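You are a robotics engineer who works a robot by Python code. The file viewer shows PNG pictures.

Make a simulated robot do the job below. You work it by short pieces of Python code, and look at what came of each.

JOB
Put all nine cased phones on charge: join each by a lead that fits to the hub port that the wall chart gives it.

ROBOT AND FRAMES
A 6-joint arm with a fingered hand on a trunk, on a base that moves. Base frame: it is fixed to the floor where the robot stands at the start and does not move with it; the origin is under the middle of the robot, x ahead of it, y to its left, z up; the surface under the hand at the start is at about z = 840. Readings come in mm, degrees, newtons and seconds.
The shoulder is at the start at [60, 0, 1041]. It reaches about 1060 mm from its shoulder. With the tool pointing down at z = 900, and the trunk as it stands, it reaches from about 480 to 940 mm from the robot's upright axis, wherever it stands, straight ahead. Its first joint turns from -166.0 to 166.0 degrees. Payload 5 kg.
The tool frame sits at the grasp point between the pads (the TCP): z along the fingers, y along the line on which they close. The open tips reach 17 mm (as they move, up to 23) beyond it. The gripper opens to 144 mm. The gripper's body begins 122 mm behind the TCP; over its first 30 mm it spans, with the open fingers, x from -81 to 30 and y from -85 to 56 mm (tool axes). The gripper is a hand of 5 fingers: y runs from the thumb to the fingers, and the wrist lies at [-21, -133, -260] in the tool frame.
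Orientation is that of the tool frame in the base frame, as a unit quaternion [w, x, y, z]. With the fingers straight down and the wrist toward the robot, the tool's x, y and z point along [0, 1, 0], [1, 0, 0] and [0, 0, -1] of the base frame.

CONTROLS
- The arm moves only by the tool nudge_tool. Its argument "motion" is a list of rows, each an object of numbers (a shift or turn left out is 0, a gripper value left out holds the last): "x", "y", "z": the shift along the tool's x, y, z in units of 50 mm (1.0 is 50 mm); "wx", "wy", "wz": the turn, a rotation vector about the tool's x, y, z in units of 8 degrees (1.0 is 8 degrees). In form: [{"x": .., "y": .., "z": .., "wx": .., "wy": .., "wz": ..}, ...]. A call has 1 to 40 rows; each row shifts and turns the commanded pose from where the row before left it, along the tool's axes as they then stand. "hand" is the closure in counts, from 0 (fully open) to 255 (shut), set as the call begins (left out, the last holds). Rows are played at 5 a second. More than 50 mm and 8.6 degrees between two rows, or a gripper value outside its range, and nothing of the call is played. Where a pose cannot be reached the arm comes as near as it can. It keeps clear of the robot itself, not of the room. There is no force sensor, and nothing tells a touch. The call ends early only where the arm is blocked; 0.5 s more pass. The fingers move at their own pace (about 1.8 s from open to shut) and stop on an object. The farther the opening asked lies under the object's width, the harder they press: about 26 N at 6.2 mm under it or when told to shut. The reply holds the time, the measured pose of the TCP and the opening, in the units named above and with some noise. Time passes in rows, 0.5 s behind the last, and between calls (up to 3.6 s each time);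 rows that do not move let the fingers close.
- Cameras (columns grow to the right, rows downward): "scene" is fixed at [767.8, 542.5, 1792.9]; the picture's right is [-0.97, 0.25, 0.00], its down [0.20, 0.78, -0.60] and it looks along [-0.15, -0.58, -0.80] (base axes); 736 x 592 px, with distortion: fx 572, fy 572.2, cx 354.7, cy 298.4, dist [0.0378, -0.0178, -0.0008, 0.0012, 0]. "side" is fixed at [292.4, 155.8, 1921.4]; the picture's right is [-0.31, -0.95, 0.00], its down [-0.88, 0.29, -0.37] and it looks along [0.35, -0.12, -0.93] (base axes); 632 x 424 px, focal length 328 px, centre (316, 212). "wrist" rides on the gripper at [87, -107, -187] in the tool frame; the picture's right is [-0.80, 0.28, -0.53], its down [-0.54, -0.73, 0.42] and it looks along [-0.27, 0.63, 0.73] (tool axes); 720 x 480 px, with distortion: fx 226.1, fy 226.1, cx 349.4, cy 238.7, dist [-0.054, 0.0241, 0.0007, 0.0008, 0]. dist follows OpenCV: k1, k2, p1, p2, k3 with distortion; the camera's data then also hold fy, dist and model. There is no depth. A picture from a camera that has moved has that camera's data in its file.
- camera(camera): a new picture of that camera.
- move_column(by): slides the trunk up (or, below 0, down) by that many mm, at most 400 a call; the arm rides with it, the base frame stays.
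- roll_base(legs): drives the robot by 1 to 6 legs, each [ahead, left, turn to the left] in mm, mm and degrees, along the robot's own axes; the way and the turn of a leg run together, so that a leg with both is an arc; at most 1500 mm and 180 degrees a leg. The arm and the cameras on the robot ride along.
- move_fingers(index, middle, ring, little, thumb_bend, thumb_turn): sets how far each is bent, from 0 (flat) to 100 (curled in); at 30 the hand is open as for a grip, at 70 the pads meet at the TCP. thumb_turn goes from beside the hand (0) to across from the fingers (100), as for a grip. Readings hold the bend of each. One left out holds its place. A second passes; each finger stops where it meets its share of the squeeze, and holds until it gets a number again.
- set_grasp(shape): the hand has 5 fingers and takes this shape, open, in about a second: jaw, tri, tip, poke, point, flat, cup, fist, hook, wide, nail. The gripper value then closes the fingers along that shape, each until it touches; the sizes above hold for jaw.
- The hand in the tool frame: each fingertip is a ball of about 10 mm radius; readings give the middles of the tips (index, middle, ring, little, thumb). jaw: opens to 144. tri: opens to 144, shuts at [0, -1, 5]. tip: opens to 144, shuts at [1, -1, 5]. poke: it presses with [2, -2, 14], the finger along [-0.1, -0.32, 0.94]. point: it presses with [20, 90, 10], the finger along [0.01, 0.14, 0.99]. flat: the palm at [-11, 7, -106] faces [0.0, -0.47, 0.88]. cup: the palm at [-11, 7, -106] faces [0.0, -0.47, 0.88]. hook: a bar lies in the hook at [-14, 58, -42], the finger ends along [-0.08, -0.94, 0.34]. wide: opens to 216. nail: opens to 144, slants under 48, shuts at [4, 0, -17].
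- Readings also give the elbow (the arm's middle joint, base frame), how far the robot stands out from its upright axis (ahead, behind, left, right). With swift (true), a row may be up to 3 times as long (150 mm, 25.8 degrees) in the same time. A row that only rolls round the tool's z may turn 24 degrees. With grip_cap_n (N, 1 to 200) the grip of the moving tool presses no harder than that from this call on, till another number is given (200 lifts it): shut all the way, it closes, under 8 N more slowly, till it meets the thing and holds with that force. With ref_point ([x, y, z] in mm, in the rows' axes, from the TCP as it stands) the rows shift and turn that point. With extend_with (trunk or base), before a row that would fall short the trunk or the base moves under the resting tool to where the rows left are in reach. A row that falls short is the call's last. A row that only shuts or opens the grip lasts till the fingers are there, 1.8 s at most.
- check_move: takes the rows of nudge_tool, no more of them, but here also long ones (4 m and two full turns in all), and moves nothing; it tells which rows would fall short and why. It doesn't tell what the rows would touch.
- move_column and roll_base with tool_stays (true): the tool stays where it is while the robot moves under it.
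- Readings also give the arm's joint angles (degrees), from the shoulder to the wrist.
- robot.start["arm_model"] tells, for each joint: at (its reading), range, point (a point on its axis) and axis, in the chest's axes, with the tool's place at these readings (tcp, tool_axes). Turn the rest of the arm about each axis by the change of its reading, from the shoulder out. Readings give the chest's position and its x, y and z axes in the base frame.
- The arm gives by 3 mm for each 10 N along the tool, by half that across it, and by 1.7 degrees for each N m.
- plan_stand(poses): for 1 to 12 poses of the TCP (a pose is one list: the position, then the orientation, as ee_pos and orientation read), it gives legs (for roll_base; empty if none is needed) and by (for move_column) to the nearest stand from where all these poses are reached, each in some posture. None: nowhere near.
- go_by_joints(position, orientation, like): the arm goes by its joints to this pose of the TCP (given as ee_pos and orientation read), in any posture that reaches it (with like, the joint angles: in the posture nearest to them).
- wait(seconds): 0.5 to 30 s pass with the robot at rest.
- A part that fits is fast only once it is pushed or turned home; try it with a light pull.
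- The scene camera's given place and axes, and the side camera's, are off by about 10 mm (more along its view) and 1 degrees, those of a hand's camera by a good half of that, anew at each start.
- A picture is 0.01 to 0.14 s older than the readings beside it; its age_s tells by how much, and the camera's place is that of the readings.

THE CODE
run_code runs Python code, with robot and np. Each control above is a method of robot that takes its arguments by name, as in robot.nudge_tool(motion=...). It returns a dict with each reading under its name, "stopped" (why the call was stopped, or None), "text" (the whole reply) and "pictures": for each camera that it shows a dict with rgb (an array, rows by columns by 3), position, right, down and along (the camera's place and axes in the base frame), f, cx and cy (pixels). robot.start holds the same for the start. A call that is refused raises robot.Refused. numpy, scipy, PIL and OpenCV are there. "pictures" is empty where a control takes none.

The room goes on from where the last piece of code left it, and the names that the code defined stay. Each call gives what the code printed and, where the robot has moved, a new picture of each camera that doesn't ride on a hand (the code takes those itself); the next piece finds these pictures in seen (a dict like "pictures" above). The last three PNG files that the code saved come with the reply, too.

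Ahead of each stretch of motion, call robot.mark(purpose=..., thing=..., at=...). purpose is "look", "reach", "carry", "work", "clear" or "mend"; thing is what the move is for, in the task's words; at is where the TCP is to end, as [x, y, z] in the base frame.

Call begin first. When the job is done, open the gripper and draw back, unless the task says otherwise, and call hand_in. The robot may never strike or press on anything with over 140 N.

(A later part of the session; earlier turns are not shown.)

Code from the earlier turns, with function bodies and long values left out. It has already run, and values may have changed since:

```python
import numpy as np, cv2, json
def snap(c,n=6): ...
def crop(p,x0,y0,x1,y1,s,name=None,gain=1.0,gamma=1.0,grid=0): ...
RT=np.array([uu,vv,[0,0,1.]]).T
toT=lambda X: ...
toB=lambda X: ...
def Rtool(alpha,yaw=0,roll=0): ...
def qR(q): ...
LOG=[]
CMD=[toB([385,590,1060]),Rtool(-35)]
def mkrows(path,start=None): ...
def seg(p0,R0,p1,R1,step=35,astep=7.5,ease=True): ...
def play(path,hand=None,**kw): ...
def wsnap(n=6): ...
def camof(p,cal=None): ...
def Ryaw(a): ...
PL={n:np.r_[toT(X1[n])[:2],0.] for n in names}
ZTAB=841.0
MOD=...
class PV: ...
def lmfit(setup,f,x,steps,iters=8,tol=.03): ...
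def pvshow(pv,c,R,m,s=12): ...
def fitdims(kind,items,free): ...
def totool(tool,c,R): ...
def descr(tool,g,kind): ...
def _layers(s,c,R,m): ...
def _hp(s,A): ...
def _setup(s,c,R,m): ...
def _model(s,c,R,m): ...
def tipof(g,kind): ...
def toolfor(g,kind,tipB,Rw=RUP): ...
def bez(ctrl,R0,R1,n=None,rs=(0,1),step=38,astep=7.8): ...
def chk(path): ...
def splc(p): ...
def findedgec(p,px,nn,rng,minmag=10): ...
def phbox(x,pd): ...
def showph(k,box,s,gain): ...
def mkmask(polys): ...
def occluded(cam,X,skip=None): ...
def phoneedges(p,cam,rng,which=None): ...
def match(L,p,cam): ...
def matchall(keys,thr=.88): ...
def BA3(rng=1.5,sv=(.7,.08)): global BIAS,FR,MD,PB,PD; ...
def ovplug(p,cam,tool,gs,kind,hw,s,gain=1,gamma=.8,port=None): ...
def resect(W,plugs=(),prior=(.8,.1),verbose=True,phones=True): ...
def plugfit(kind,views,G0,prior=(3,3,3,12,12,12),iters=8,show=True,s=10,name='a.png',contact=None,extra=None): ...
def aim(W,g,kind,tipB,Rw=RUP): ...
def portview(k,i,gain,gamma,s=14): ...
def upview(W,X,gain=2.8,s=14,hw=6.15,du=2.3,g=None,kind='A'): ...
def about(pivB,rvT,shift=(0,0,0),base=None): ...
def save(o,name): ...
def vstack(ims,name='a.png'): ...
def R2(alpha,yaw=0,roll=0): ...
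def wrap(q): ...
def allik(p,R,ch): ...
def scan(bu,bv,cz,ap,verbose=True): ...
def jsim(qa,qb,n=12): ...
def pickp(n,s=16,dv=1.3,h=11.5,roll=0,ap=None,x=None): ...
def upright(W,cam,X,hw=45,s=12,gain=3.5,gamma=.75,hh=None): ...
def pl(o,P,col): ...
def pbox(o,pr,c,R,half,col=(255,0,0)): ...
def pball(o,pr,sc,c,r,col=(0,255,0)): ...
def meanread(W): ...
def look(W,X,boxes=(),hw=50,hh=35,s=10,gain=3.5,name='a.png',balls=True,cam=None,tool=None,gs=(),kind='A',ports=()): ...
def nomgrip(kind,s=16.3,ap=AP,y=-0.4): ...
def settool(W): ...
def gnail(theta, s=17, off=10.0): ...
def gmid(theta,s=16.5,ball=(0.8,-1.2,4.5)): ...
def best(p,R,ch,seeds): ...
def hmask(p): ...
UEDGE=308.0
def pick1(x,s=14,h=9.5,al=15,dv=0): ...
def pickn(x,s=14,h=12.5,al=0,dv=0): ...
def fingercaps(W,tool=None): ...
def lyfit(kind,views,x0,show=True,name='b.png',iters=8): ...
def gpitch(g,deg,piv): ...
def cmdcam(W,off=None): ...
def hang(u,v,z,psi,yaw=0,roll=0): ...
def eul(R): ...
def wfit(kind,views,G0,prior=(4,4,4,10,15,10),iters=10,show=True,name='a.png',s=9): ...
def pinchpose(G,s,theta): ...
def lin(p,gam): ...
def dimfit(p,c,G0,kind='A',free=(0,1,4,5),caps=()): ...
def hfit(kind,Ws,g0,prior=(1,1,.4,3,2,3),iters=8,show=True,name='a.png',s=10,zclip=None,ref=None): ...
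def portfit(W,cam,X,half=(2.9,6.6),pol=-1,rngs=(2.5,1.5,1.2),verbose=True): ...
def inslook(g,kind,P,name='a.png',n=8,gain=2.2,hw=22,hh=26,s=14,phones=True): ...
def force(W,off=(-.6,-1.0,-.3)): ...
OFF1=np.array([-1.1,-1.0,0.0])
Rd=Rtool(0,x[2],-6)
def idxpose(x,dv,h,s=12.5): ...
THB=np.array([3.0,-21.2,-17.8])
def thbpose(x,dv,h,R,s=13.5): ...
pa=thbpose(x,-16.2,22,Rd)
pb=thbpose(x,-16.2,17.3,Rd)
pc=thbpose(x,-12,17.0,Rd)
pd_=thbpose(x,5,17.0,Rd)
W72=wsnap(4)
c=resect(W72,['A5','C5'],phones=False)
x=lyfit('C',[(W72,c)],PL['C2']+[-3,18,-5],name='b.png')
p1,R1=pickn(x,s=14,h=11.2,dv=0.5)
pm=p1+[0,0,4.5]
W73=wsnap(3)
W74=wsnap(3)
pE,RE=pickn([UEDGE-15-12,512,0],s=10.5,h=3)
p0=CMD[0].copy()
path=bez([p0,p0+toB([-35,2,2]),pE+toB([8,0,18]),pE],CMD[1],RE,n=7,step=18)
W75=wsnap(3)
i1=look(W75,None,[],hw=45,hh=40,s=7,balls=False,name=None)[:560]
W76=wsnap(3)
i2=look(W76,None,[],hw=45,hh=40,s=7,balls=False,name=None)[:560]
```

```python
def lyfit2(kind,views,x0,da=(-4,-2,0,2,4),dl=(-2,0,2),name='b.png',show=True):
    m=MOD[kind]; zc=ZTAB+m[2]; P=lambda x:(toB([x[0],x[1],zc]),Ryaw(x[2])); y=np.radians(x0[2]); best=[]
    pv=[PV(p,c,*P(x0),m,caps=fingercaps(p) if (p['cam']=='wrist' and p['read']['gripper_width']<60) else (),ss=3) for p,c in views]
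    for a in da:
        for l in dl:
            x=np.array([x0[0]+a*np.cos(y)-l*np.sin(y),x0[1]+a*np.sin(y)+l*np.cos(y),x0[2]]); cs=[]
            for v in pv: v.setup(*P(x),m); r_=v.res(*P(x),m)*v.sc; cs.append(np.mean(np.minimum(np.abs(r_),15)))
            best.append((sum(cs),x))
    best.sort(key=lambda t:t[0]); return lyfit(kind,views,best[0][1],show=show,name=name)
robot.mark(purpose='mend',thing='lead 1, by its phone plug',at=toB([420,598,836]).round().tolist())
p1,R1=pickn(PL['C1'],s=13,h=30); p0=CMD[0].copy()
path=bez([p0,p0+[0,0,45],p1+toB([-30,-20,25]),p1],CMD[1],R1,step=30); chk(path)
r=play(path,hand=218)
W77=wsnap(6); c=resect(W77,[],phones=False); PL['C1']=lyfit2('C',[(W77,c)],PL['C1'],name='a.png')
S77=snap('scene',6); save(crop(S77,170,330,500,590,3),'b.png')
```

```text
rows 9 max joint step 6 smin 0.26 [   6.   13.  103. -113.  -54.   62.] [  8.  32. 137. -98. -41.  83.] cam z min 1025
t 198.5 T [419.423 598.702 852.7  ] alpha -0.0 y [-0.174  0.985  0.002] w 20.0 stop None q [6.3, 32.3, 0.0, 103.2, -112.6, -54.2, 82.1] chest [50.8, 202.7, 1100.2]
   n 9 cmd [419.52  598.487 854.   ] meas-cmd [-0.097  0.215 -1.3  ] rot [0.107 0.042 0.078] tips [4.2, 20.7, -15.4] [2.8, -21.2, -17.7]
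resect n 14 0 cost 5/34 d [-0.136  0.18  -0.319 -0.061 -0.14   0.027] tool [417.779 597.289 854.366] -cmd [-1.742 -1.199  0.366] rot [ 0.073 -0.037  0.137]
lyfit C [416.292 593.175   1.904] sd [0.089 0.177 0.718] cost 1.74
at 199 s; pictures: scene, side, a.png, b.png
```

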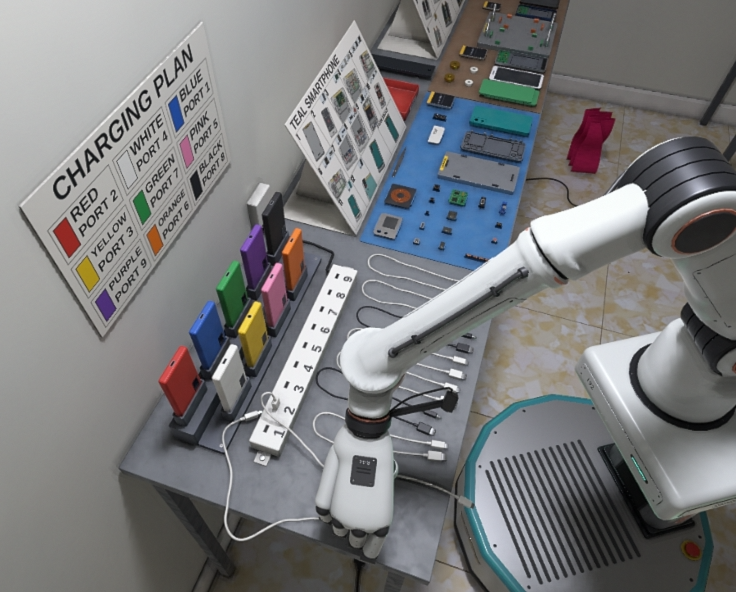

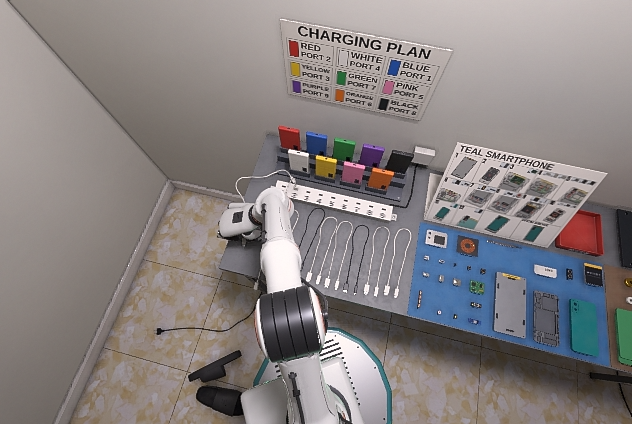

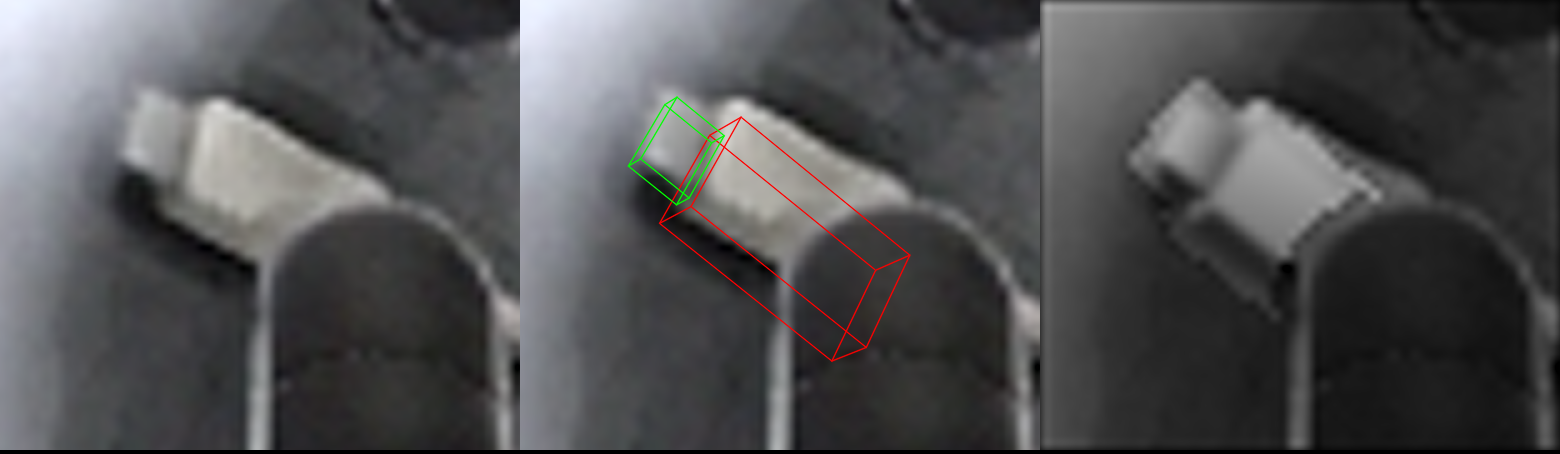

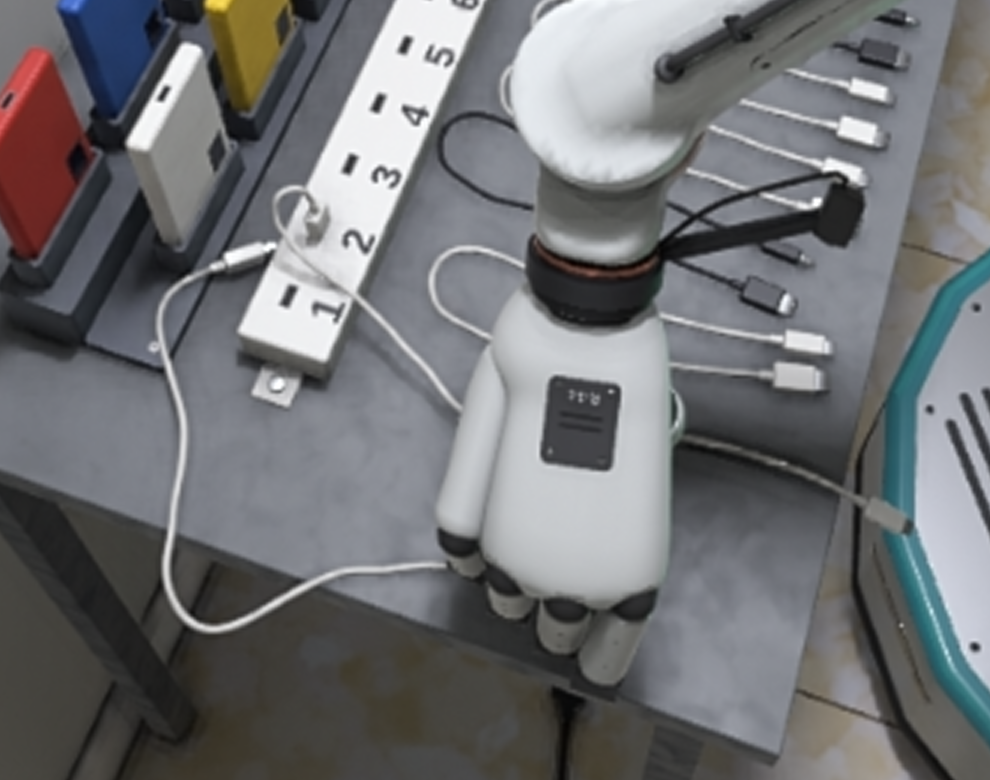

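```python
PL['C1']=lyfit('C',[(W77,W77['camr'])],xC1[:3],name='b.png')
p1,R1=pickn(PL['C1'],s=15,h=10.6,dv=0.3)
r=play(seg(CMD[0],CMD[1],p1,R1,step=8)); r=play([tuple(CMD)]*2,hand=255,grip_cap_n=8)
W78=wsnap(3); i1=look(W78,None,['C1'],hw=35,hh=28,s=9,name=None)[:504]
p0=CMD[0].copy(); r=play([(p0+[0,0,d],R1) for d in (4,11,19)])
W79=wsnap(3); i2=look(W79,None,['C1'],hw=35,hh=28,s=9,name=None)[:504]; save(np.hstack([i1,i2]),'a.png')
```

```text
lyfit C [414.488 597.445  13.948] sd [0.047 0.036 0.244] cost 1.21
t 199.7 T [421.355 601.976 833.8  ] alpha -0.2 y [-0.238  0.971  0.002] w 20.2 stop None q [6.2, 35.8, 0.0, 100.6, -112.8, -56.0, 79.9] chest [50.9, 202.7, 1100.3]
   n 4 cmd [421.8   600.812 834.6  ] meas-cmd [-0.445  1.164 -0.8  ] rot [ 0.06   0.151 -0.173] tips [4.2, 20.7, -15.4] [2.8, -21.2, -17.7]
t 201.0 T [421.405 601.531 833.4  ] alpha -0.0 y [-0.238  0.971  0.002] w 9.1 stop None q [6.2, 35.8, 0.0, 100.7, -112.8, -55.8, 79.8] chest [50.9, 202.7, 1100.2]
   n 2 cmd [421.8   600.812 834.6  ] meas-cmd [-0.396  0.719 -1.2  ] rot [ 0.105  0.046 -0.173] tips [5.0, 13.8, -16.8] [3.7, -14.7, -18.8]
t 202.0 T [422.367 600.963 852.2  ] alpha 0.1 y [-0.238  0.971  0.   ] w 8.9 stop None q [6.2, 33.8, 0.0, 100.7, -113.7, -57.2, 82.2] chest [50.7, 202.7, 1100.2]
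   n 3 cmd [421.8   600.812 853.6  ] meas-cmd [ 0.567  0.151 -1.4  ] rot [ 0.046 -0.105 -0.173] tips [5.0, 13.8, -16.8] [3.4, -14.8, -18.5]
at 202 s; pictures: scene, side, b.png, a.png
```

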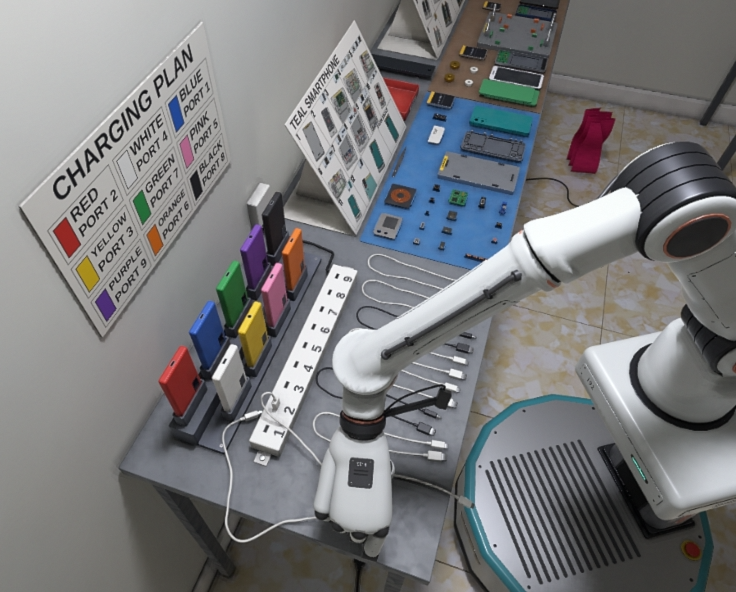

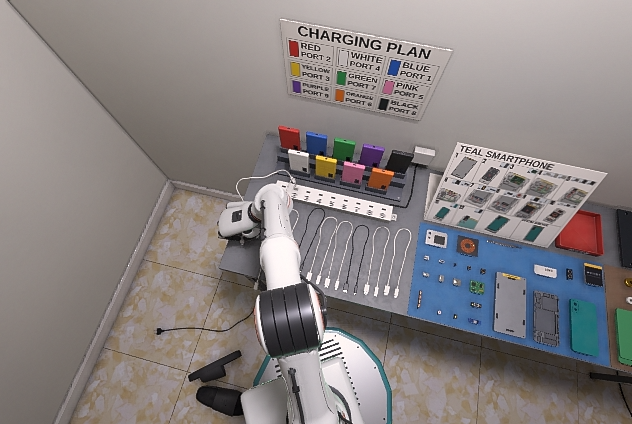

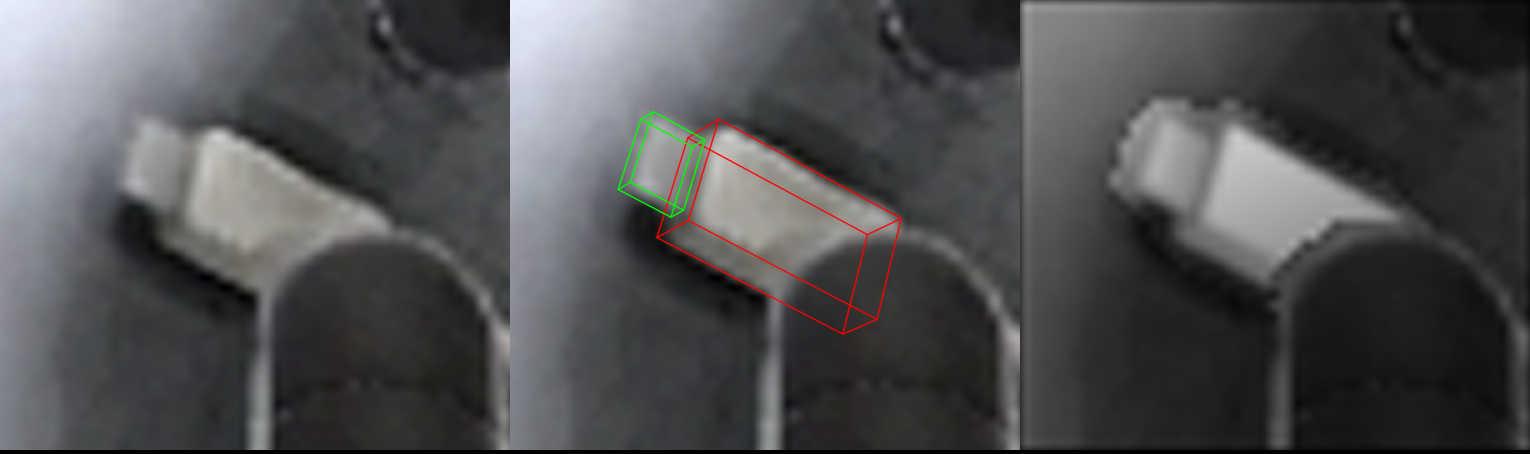

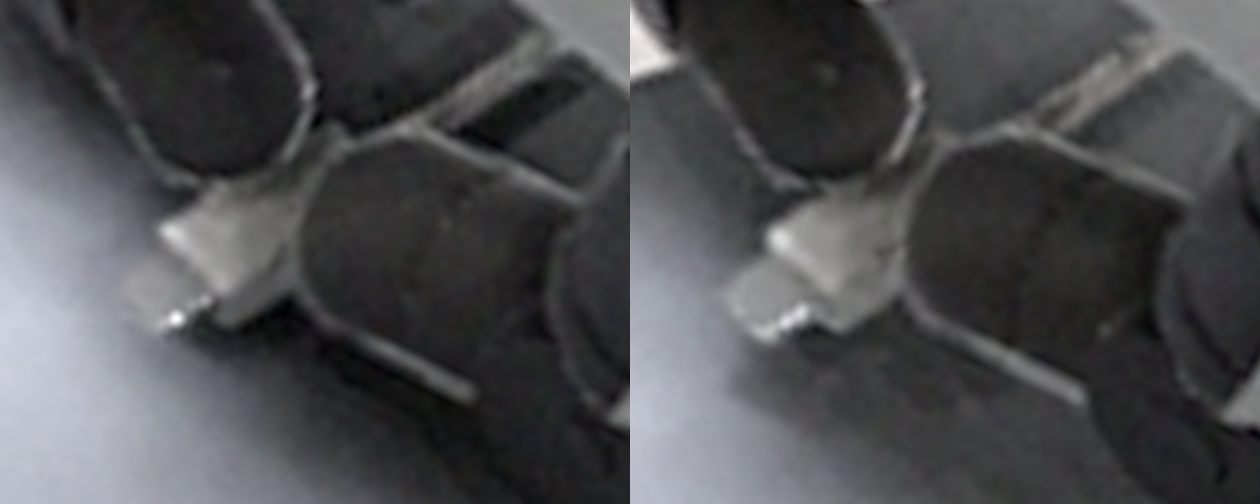

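```python
robot.mark(purpose='mend',thing='lead 1, out from behind the hub',at=toB([590,625,1190]).round().tolist())
p0=CMD[0].copy(); pt_=toB([590,628,1185]); Rt_=Rtool(22,10)
path=bez([p0,p0+toB([20,5,130]),pt_+toB([-30,0,-110]),pt_],CMD[1],Rt_,step=30); chk(path)
r=play(path)
S80=snap('scene',3); D80=snap('side',3); save(np.hstack([crop(S80,150,300,450,592,3),crop(D80,200,130,346,276,6)]),'a.png')
```

```text
rows 15 max joint step 4 smin 0.25 [   6.   24.   63. -125.  -75.   84.] [   8.   32.  101. -115.  -58.  110.] cam z min 1059
t 205.4 T [ 590.151  626.575 1184.   ] alpha 21.5 y [-0.175  0.985 -0.003] w 8.9 stop None q [8.3, 27.8, 0.0, 62.2, -124.5, -75.7, 110.2] chest [51.0, 202.6, 1100.2]
   n 15 cmd [ 590.  628. 1185.] meas-cmd [ 0.151 -1.425 -1.   ] rot [-0.225  0.176  0.071] tips [5.0, 13.8, -16.8] [3.4, -14.8, -18.5]
at 206 s; pictures: scene, side, a.png
```

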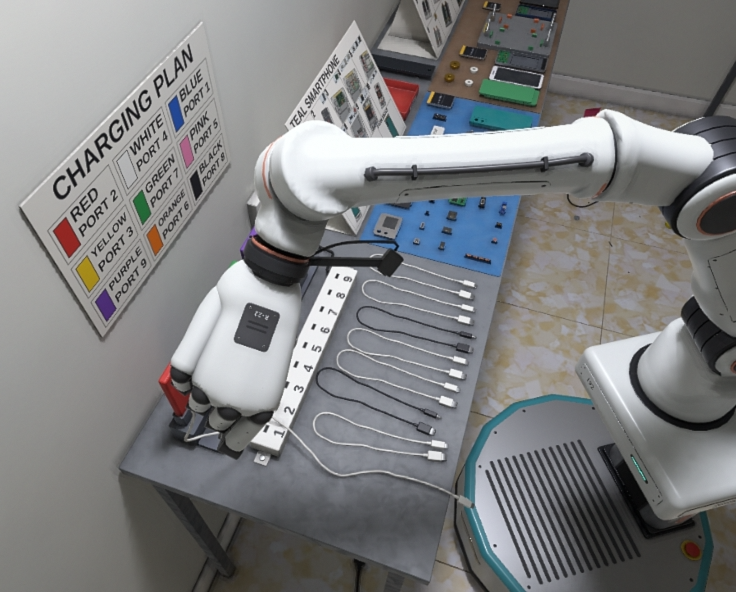

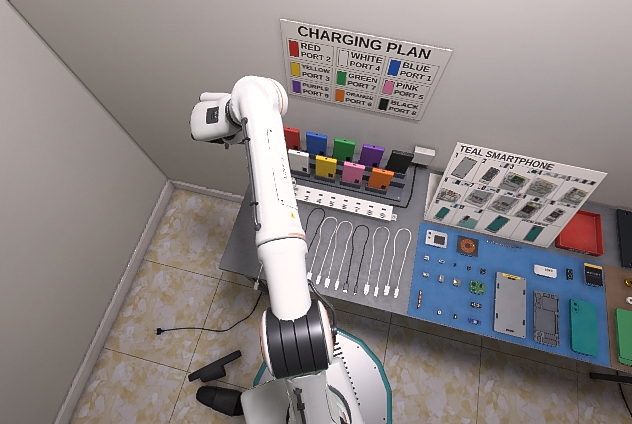

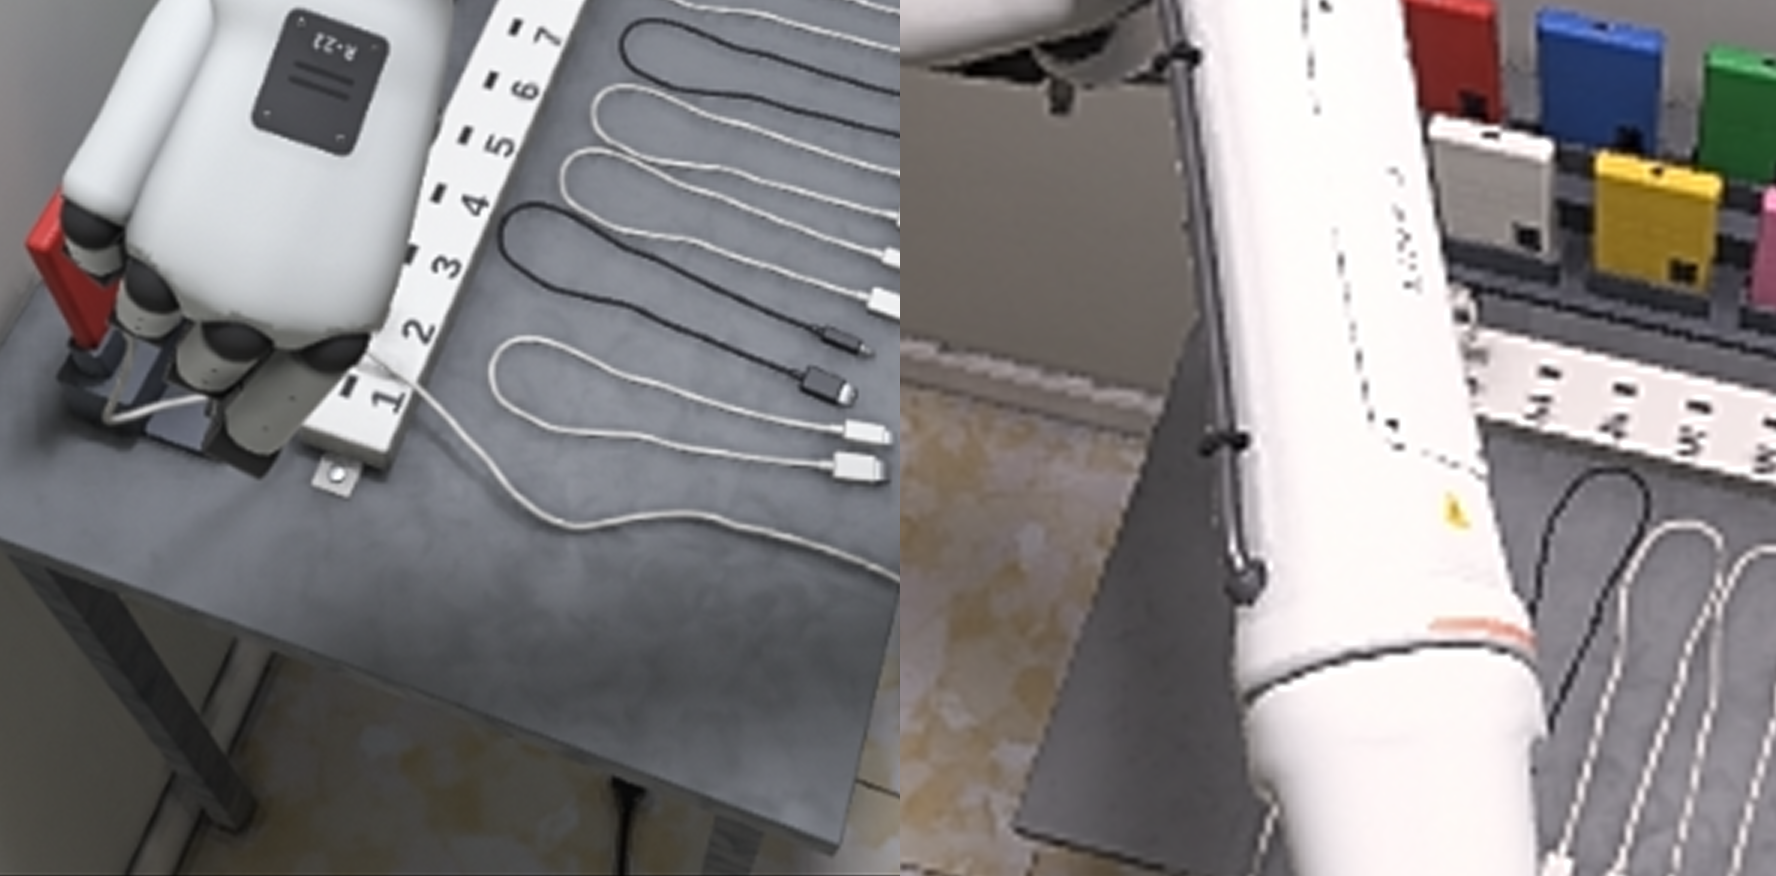

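```python
W80=wsnap(4); save(crop(W80,120,120,480,480,3,gain=2.2,gamma=.8),'a.png')
```

```text
at 206 s; pictures: a.png
```

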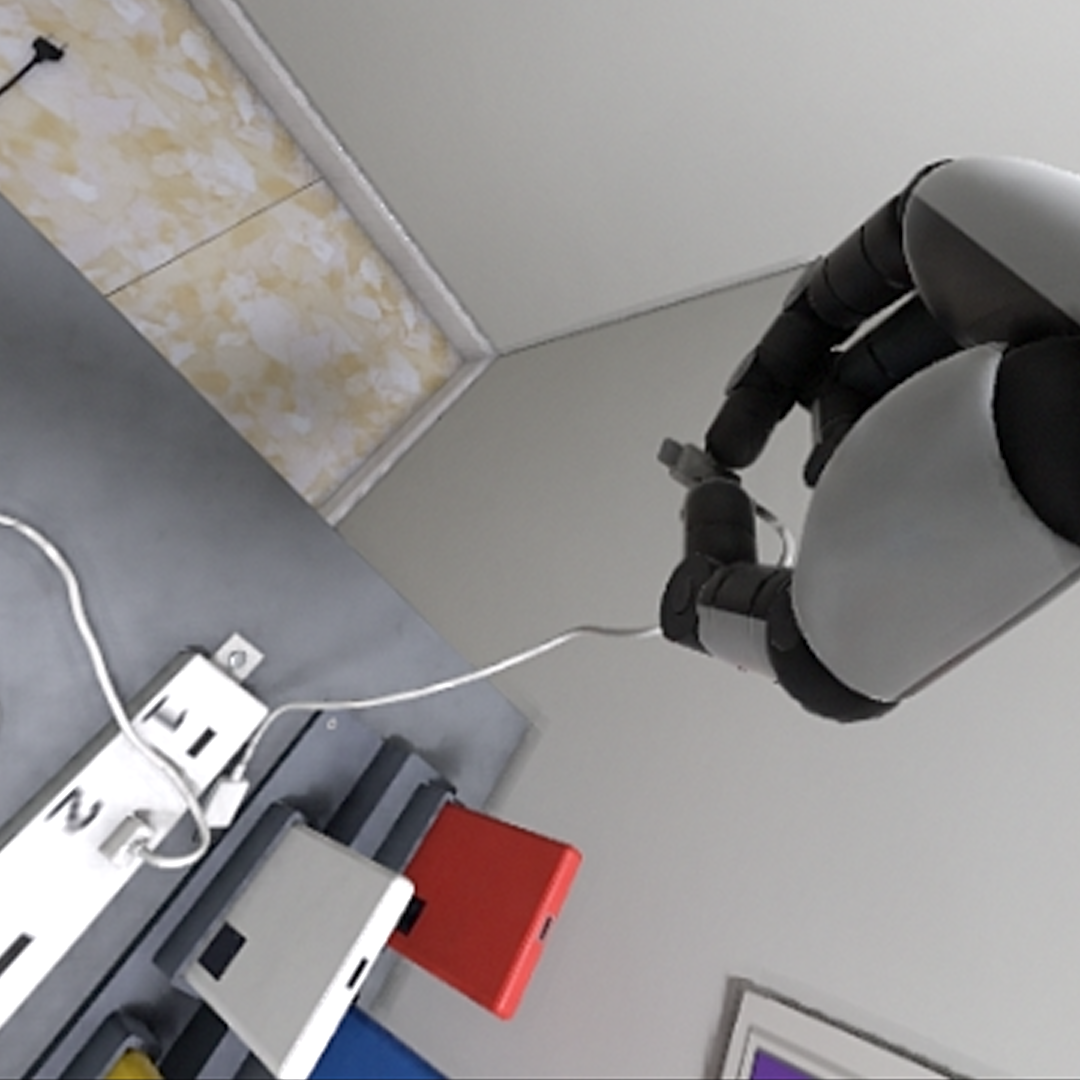

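```python
import time
S=snap('scene',6); D=snap('side',6)
save(crop(S,0,0,736,592,2,gain=1.1),'a.png'); save(crop(D,150,40,632,424,3,gain=1.1),'b.png')
W=wsnap(4); save(crop(W,0,0,720,480,2,gain=2.0,gamma=.8),'c.png')
```

```text
at 206 s; pictures: a.png, b.png, c.png
```

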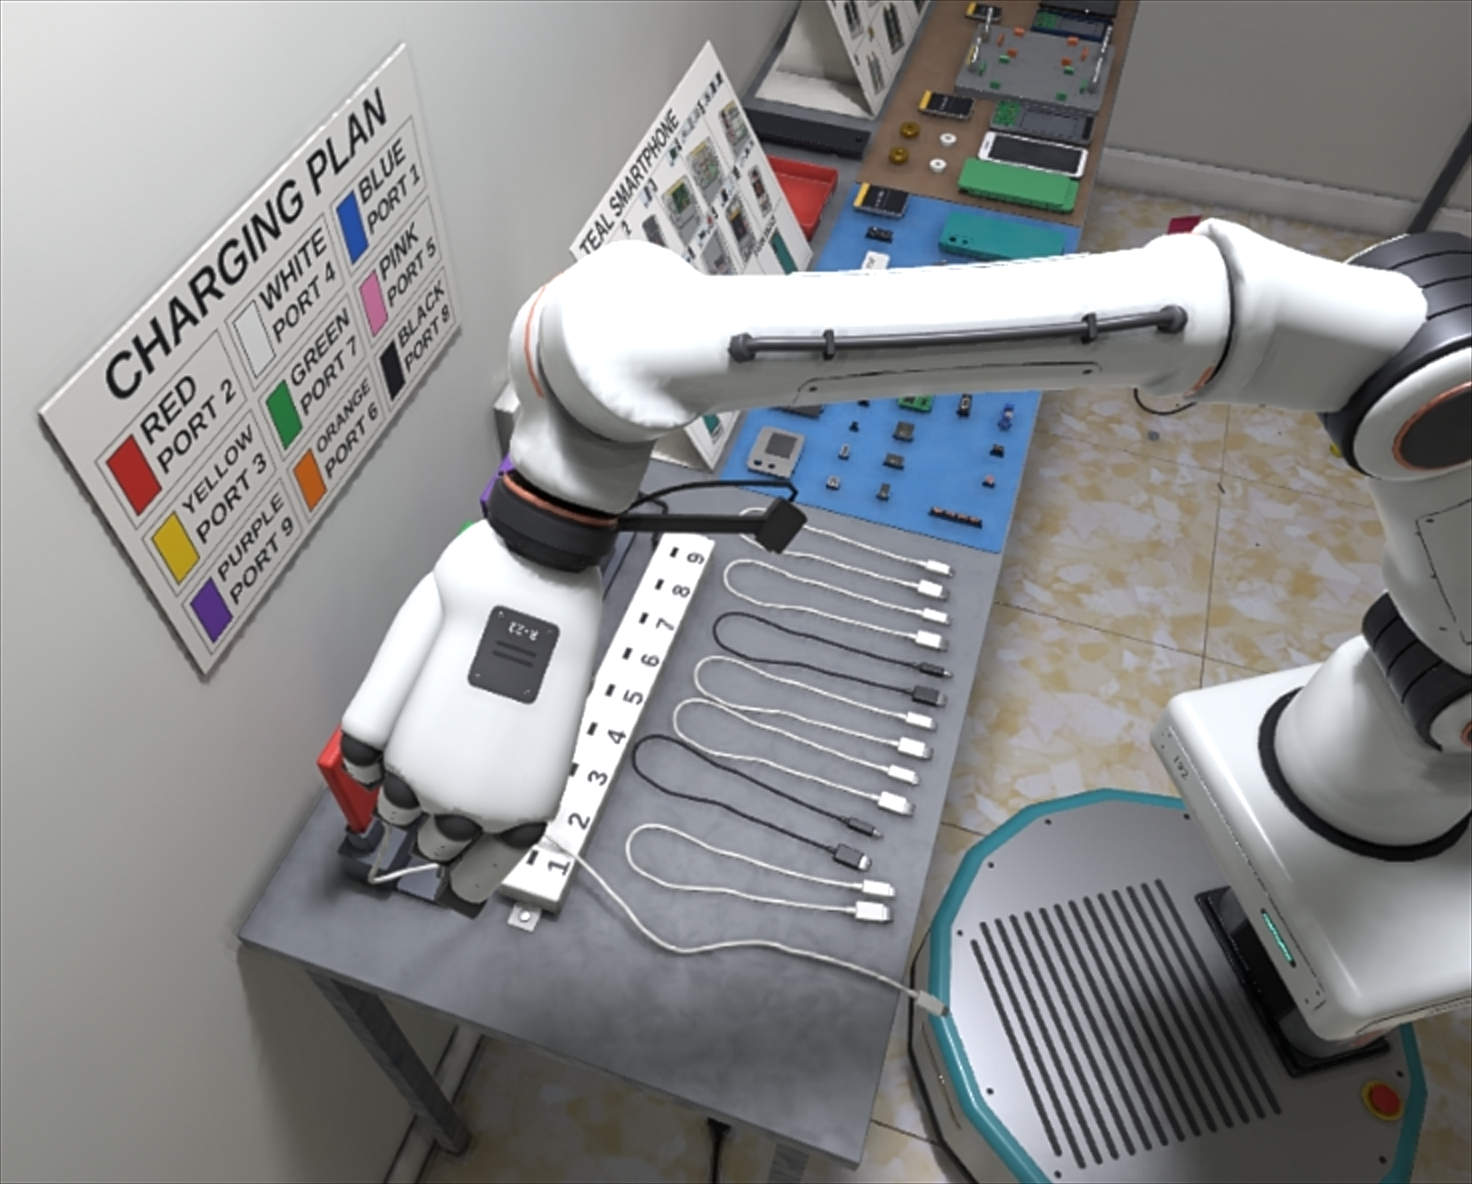

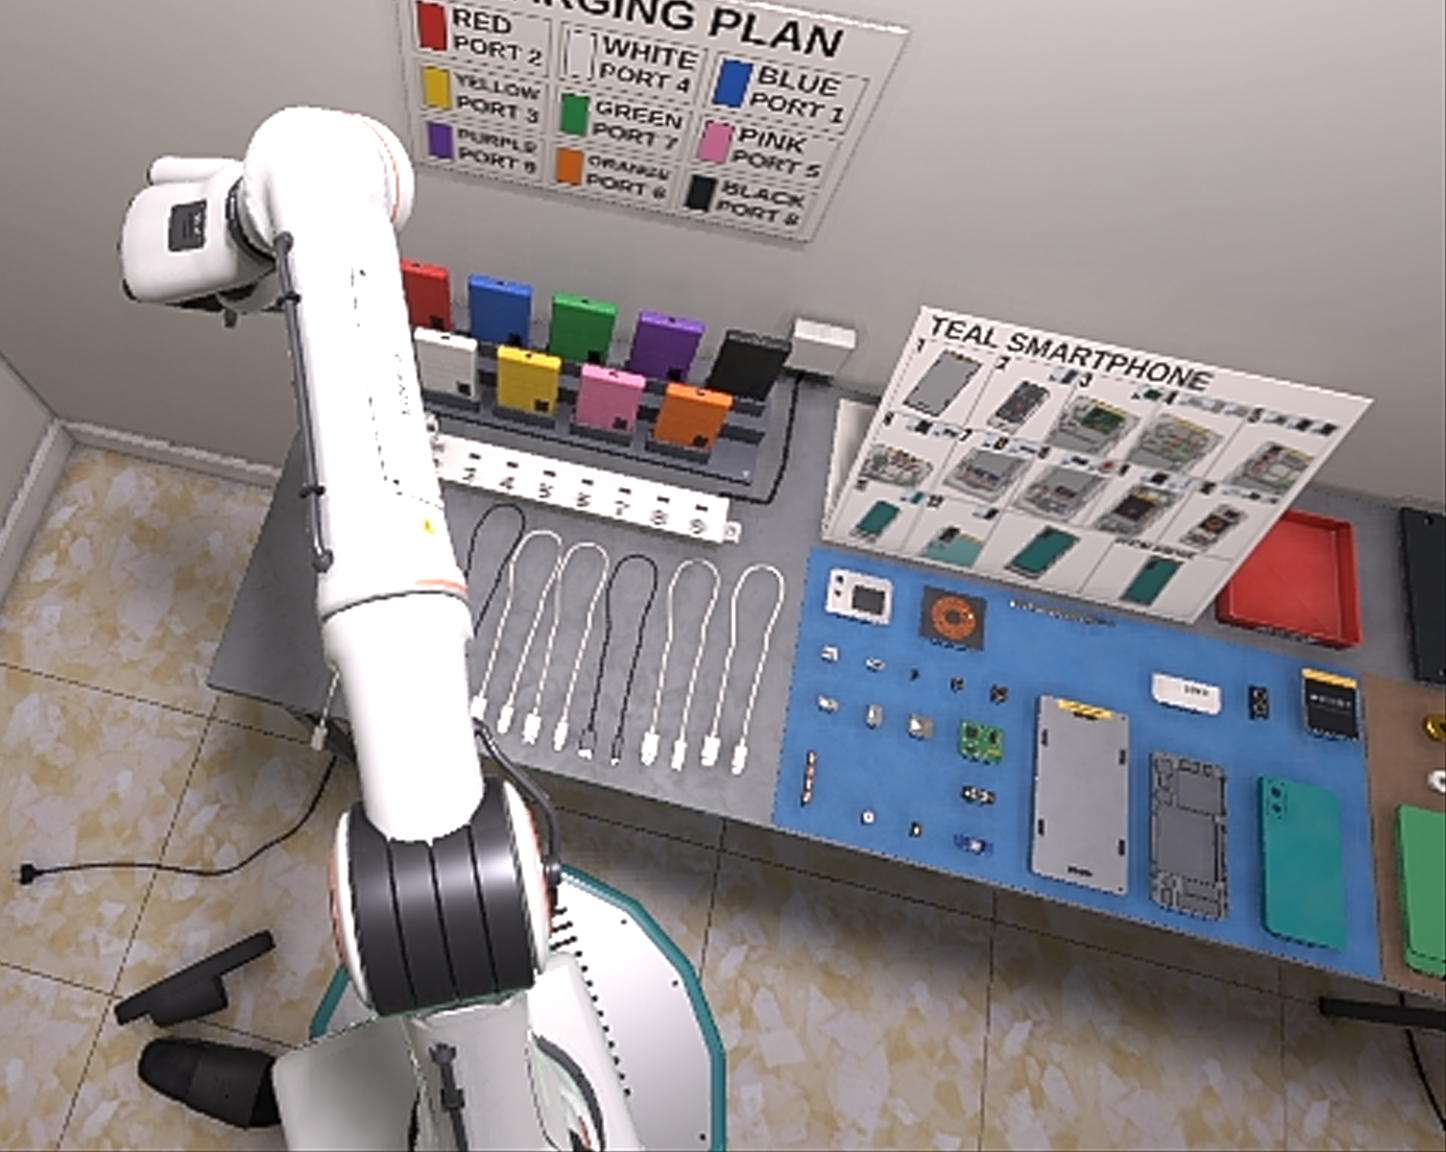

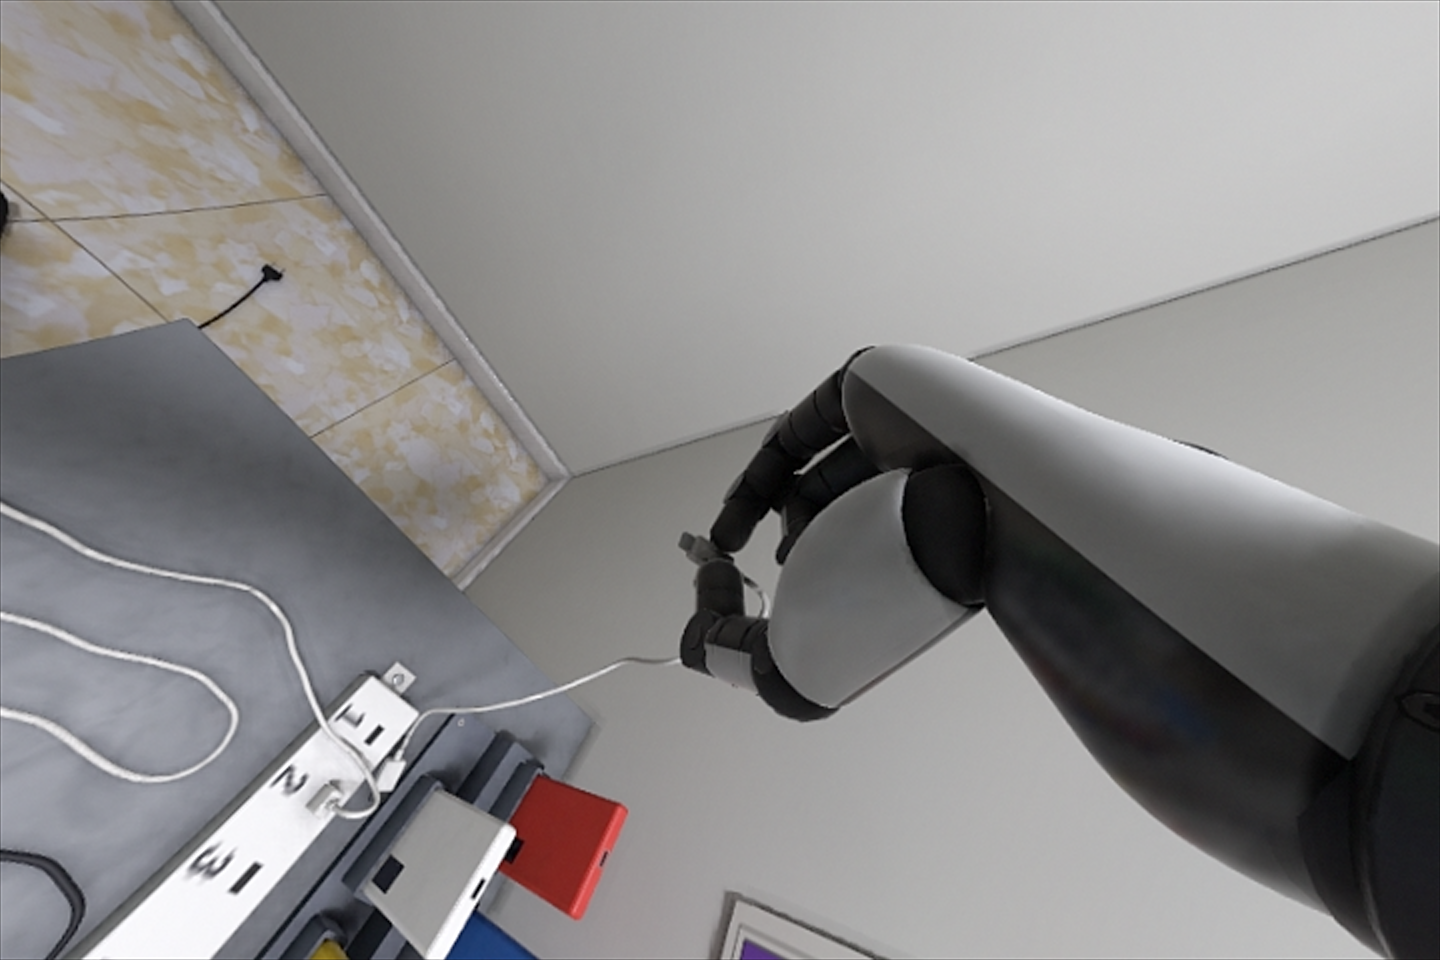

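```python
for i,r in enumerate(LOG):
    R=RT.T@qR(r['orientation'])
    print(i,'%.0f'%r['t'],r.get('shape'),toT(r['ee_pos']).round().astype(int),'z',(R[:,2]*100).round().astype(int),'y',(R[:,1]*100).round().astype(int),'w',r['gripper_width'])
print({k:v for k,v in LOG[-1].items() if k!='text'})
```

```text
0 2 jaw [ 521  366 1199] z [   0    0 -100] y [84 54  0] w 143.6
1 3 tip [ 521  366 1199] z [   0    0 -100] y [84 54  0] w 140.0
2 11 tip [ 385  591 1060] z [-57   0 -82] y [  0 100   0] w 140.0
3 13 tip [382 611 901] z [-57   0 -82] y [  0 100   0] w 36.8
4 14 tip [383 616 862] z [-57  -3 -82] y [ -5 100   0] w 18.6
5 15 tip [383 613 857] z [-57  -3 -82] y [ -4 100  -1] w 18.7
6 17 tip [383 613 858] z [-57  -3 -82] y [ -4 100   0] w 19.9
7 18 tip [383 622 858] z [-57  -3 -82] y [ -4 100  -1] w 21.3
8 19 tip [383 620 857] z [-57  -3 -82] y [ -4 100   0] w 27.6
9 20 tip [381 615 872] z [-58  -3 -82] y [ -4 100   0] w 26.6
10 21 nail [381 615 872] z [-58  -3 -82] y [ -4 100   0] w 135.0
11 23 nail [381 615 871] z [-58  -3 -82] y [ -4 100   0] w 28.8
12 24 nail [378 618 843] z [-50   0 -87] y [  0 100   0] w 28.5
13 25 nail [376 619 838] z [-50   0 -87] y [  0 100   0] w 28.5
14 27 nail [376 618 839] z [-50   0 -87] y [  0 100   0] w 7.7
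15 28 nail [376 619 861] z [-50   0 -87] y [  0 100   0] w 6.9
16 33 nail [643 517 912] z [ 88  -6 -47] y [10 99  7] w 5.5
17 34 nail [641 518 894] z [ 87  -6 -49] y [  7 100   0] w 5.6
18 35 nail [642 519 890] z [ 87  -6 -49] y [  7 100   0] w 6.0
19 36 nail [643 521 888] z [ 87  -6 -49] y [  7 100   0] w 6.1
20 36 nail [641 517 892] z [ 87  -6 -49] y [  7 100   0] w 5.7
21 38 nail [642 519 889] z [ 87  -6 -49] y [  7 100   0] w 5.9
22 39 nail [640 518 890] z [ 87  -6 -49] y [  7 100   0] w 5.5
23 40 nail [640 519 888] z [ 87  -6 -49] y [  7 100   0] w 5.6
24 40 nail [641 518 888] z [ 85 -14 -52] y [16 99  0] w 4.9
25 41 nail [641 518 888] z [ 85   2 -52] y [ -2 100   0] w 5.0
26 42 nail [641 518 887] z [ 86  -5 -52] y [  6 100   0] w 5.0
27 43 nail [640 518 893] z [ 85  -5 -52] y [  6 100   0] w 4.3
28 46 nail [589 529 944] z [   9    0 -100] y [  0 100   0] w 4.5
29 50 nail [634 520 890] z [ 90   1 -44] y [ -2 100  -3] w 0.0
30 51 nail [634 519 949] z [ 90   1 -44] y [ -2 100  -3] w 0.0
31 53 nail [ 520  521 1044] z [ 73  -1 -68] y [  0 100  -1] w 0.0
32 59 nail [381 548 955] z [-61   0 -79] y [   0 -100    0] w 0.0
33 60 tip [381 548 954] z [-62   0 -79] y [   1 -100    0] w 136.5
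34 66 tip [356 544 868] z [-80   0 -60] y [   0 -100    0] w 19.2
35 68 tip [358 545 855] z [-80   0 -60] y [   0 -100    0] w 17.8
36 68 tip [358 545 854] z [-80   0 -60] y [   0 -100    0] w 17.8
37 69 tip [358 547 855] z [-80   0 -60] y [   0 -100    0] w 11.0
38 74 tip [626 471 914] z [ 60   0 -80] y [   0 -100    0] w 0.1
39 98 tip [359 554 856] z [-78 -19 -60] y [ 21 -98   4] w 18.2
40 100 tip [359 554 856] z [-78 -19 -60] y [ 21 -98   3] w 12.2
41 100 tip [360 554 854] z [-78 -19 -60] y [ 21 -98   3] w 12.4
42 101 tip [359 554 871] z [-77 -19 -61] y [ 21 -98   3] w 12.0
43 106 tip [626 473 907] z [ 60   1 -80] y [  -3 -100   -3] w 0.0
44 107 tip [ 590  479 1010] z [ 50   0 -87] y [   0 -100    0] w 21.9
45 108 tip [ 523  452 1009] z [ 50   0 -87] y [   0 -100    0] w 21.9
46 114 tip [387 463 935] z [   0    0 -100] y [-28  96   0] w 21.9
47 116 tip [382 465 858] z [ 25   7 -97] y [-28  96   0] w 26.4
48 117 tip [383 466 859] z [ 25   8 -97] y [-29  96   1] w 3.4
49 118 tip [383 464 867] z [ 25   7 -97] y [-29  96   0] w 0.1
50 119 tip [384 465 889] z [   0    0 -100] y [-28  96   0] w 0.1
51 120 nail [383 465 889] z [   0    0 -100] y [-28  96   0] w 131.1
52 126 nail [387 466 849] z [   0    0 -100] y [-42  91   0] w 20.9
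53 128 nail [388 467 838] z [   0    0 -100] y [-42  91   0] w 12.4
54 129 nail [386 468 840] z [   0    0 -100] y [-42  91   0] w 5.8
55 130 nail [386 468 843] z [   0    0 -100] y [-42  91   0] w 1.1
56 131 nail [386 468 843] z [   0    0 -100] y [-42  91   0] w 18.7
57 132 nail [391 462 836] z [  -1    0 -100] y [-39  92   1] w 18.8
58 133 nail [391 462 836] z [  -1    0 -100] y [-39  92   0] w 12.8
59 134 nail [389 462 853] z [   0    0 -100] y [-39  92   0] w 10.9
60 136 nail [297 547 834] z [   0    0 -100] y [  0 100   0] w 10.9
61 139 nail [297 547 834] z [   0    0 -100] y [  0 100   0] w 27.9
62 141 nail [303 546 882] z [-34  -1 -94] y [  0 100  -1] w 27.9
63 142 tip [303 546 882] z [-34  -1 -94] y [  0 100  -1] w 131.2
64 153 tip [292 546 836] z [-15  -2 -99] y [-19  98   1] w 28.4
65 154 tip [292 546 836] z [-15  -2 -99] y [-19  98   1] w 19.6
66 155 tip [282 545 830] z [-15  -2 -99] y [-19  98   1] w 16.5
67 157 tip [282 545 830] z [-15  -2 -99] y [-19  98   1] w 31.9
68 158 tip [300 547 870] z [-34  -5 -94] y [-14  99   0] w 38.5
69 160 tip [287 546 831] z [-27 -13 -95] y [-20  98  -7] w 27.5
70 162 tip [287 546 832] z [-27 -12 -95] y [-20  98  -7] w 13.5
71 163 tip [384 526 926] z [  -7   -7 -100] y [-16  99  -6] w 13.6
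72 166 tip [633 473 908] z [ 54   6 -84] y [ -6 100   3] w 13.6
73 167 tip [633 473 901] z [ 54   6 -84] y [ -6 100   3] w 13.7
74 168 tip [633 471 899] z [ 55   2 -83] y [ -2 100   1] w 12.8
75 169 tip [633 472 898] z [ 55   2 -83] y [ -1 100   1] w 12.8
76 170 tip [634 474 897] z [ 56   2 -83] y [ -2 100   2] w 12.8
77 171 tip [636 473 895] z [ 56   2 -83] y [ -2 100   2] w 12.9
78 172 tip [634 473 891] z [ 56   2 -83] y [ -2 100   2] w 13.0
79 173 tip [633 472 893] z [ 55   2 -83] y [ -2 100   1] w 12.9
80 174 tip [633 472 894] z [ 55   2 -83] y [ -2 100   1] w 20.7
81 177 tip [363 486 903] z [   0    0 -100] y [  0 100   0] w 28.2
82 178 nail [362 486 904] z [   0    0 -100] y [  0 100   0] w 130.3
83 186 nail [368 468 845] z [  2 -11 -99] y [-17  98 -11] w 19.2
84 187 nail [364 489 844] z [  2 -11 -99] y [-16  98 -11] w 19.2
85 189 nail [362 510 837] z [  2 -11 -99] y [-16  98 -11] w 19.2
86 190 nail [365 507 836] z [   0    0 -100] y [ -9 100   0] w 19.5
87 191 nail [364 508 834] z [   0    0 -100] y [ -9 100   0] w 6.0
88 192 nail [366 508 845] z [   0    0 -100] y [ -9 100   0] w 5.3
89 194 nail [284 514 827] z [   0    0 -100] y [  0 100   0] w 5.0
90 196 nail [284 514 827] z [   0    0 -100] y [  0 100   0] w 27.8
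91 198 nail [419 599 853] z [   0    0 -100] y [-17  98   0] w 20.0
92 200 nail [421 602 834] z [   0    0 -100] y [-24  97   0] w 20.2
93 201 nail [421 602 833] z [   0    0 -100] y [-24  97   0] w 9.1
94 202 nail [422 601 852] z [   0    0 -100] y [-24  97   0] w 8.9
95 205 nail [ 590  627 1184] z [ 37   6 -93] y [-17  98   0] w 8.9
{'stopped': None, 't': 205.4, 'ee_pos': [835.8, 205.7, 1184.0], 'orientation': [0.185, 0.194, 0.963, -0.039], 'gripper_width': 8.9, 'shape': 'nail', 'bend': [74.0, 100.0, 100.0, 100.0, 53.0, 100.0], 'fingertips': [[5.0, 13.8, -16.8], [-11.8, -2.7, -83.9], [-36.8, -6.9, -92.9], [-52.1, -7.3, -100.2], [3.4, -14.8, -18.5]], 'joint angles': [8.3, 27.8, 0.0, 62.2, -124.5, -75.7, 110.2], 'elbow': [303.1, 174.2, 1397.8], "joints allow a turn about the tool's z of": [50.0, -30.0], 'trunk travel left (down, up)': [-510.0, 80.0], 'robot x, y, heading': [48.6, 202.5, -0.5], 'stands out': [841.0, 319.0, 319.0, 319.0], 'chest position': [51.0, 202.6, 1100.2], 'chest axes': [[1.0, -0.0015, -0.0015], [0.0015, 1.0, -0.0003], [0.0015, 0.0003, 1.0]], 'cmd': (array([ 836.447,  206.978, 1185.   ]), array([[-0.854,  0.389,  0.345],
       [ 0.361,  0.921, -0.146],
       [-0.375, -0.   , -0.927]]))}
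at 206 s; pictures: none, as the robot has not moved
```

```python
p1=bez([CMD[0],toB([620,632,1240]),toB([610,628,1275]),toB([540,622,1278])],CMD[1],Rtool(35,10),step=22)
chk(p1)
print(robot.check_move(motion=mkrows(p1))['text'][:600])
c=camof(W); save(crop(W,150,290,330,430,8,gain=1.6,gamma=.8),'a.png')
```

```text
rows 8 max joint step 6 smin 0.22 [   5.   10.   55. -131.  -78.  103.] [   8.   29.   77. -125.  -64.  112.] cam z min 1339
every row is in reach
fingertips at the last pose, as now bent (base frame): [[784.0, 247.0, 1288.0], [755.0, 240.0, 1353.0], [766.0, 231.0, 1374.0], [775.0, 228.0, 1389.0], [773.0, 220.0, 1290.0]]
at 206 s; pictures: scene, side, a.png
```

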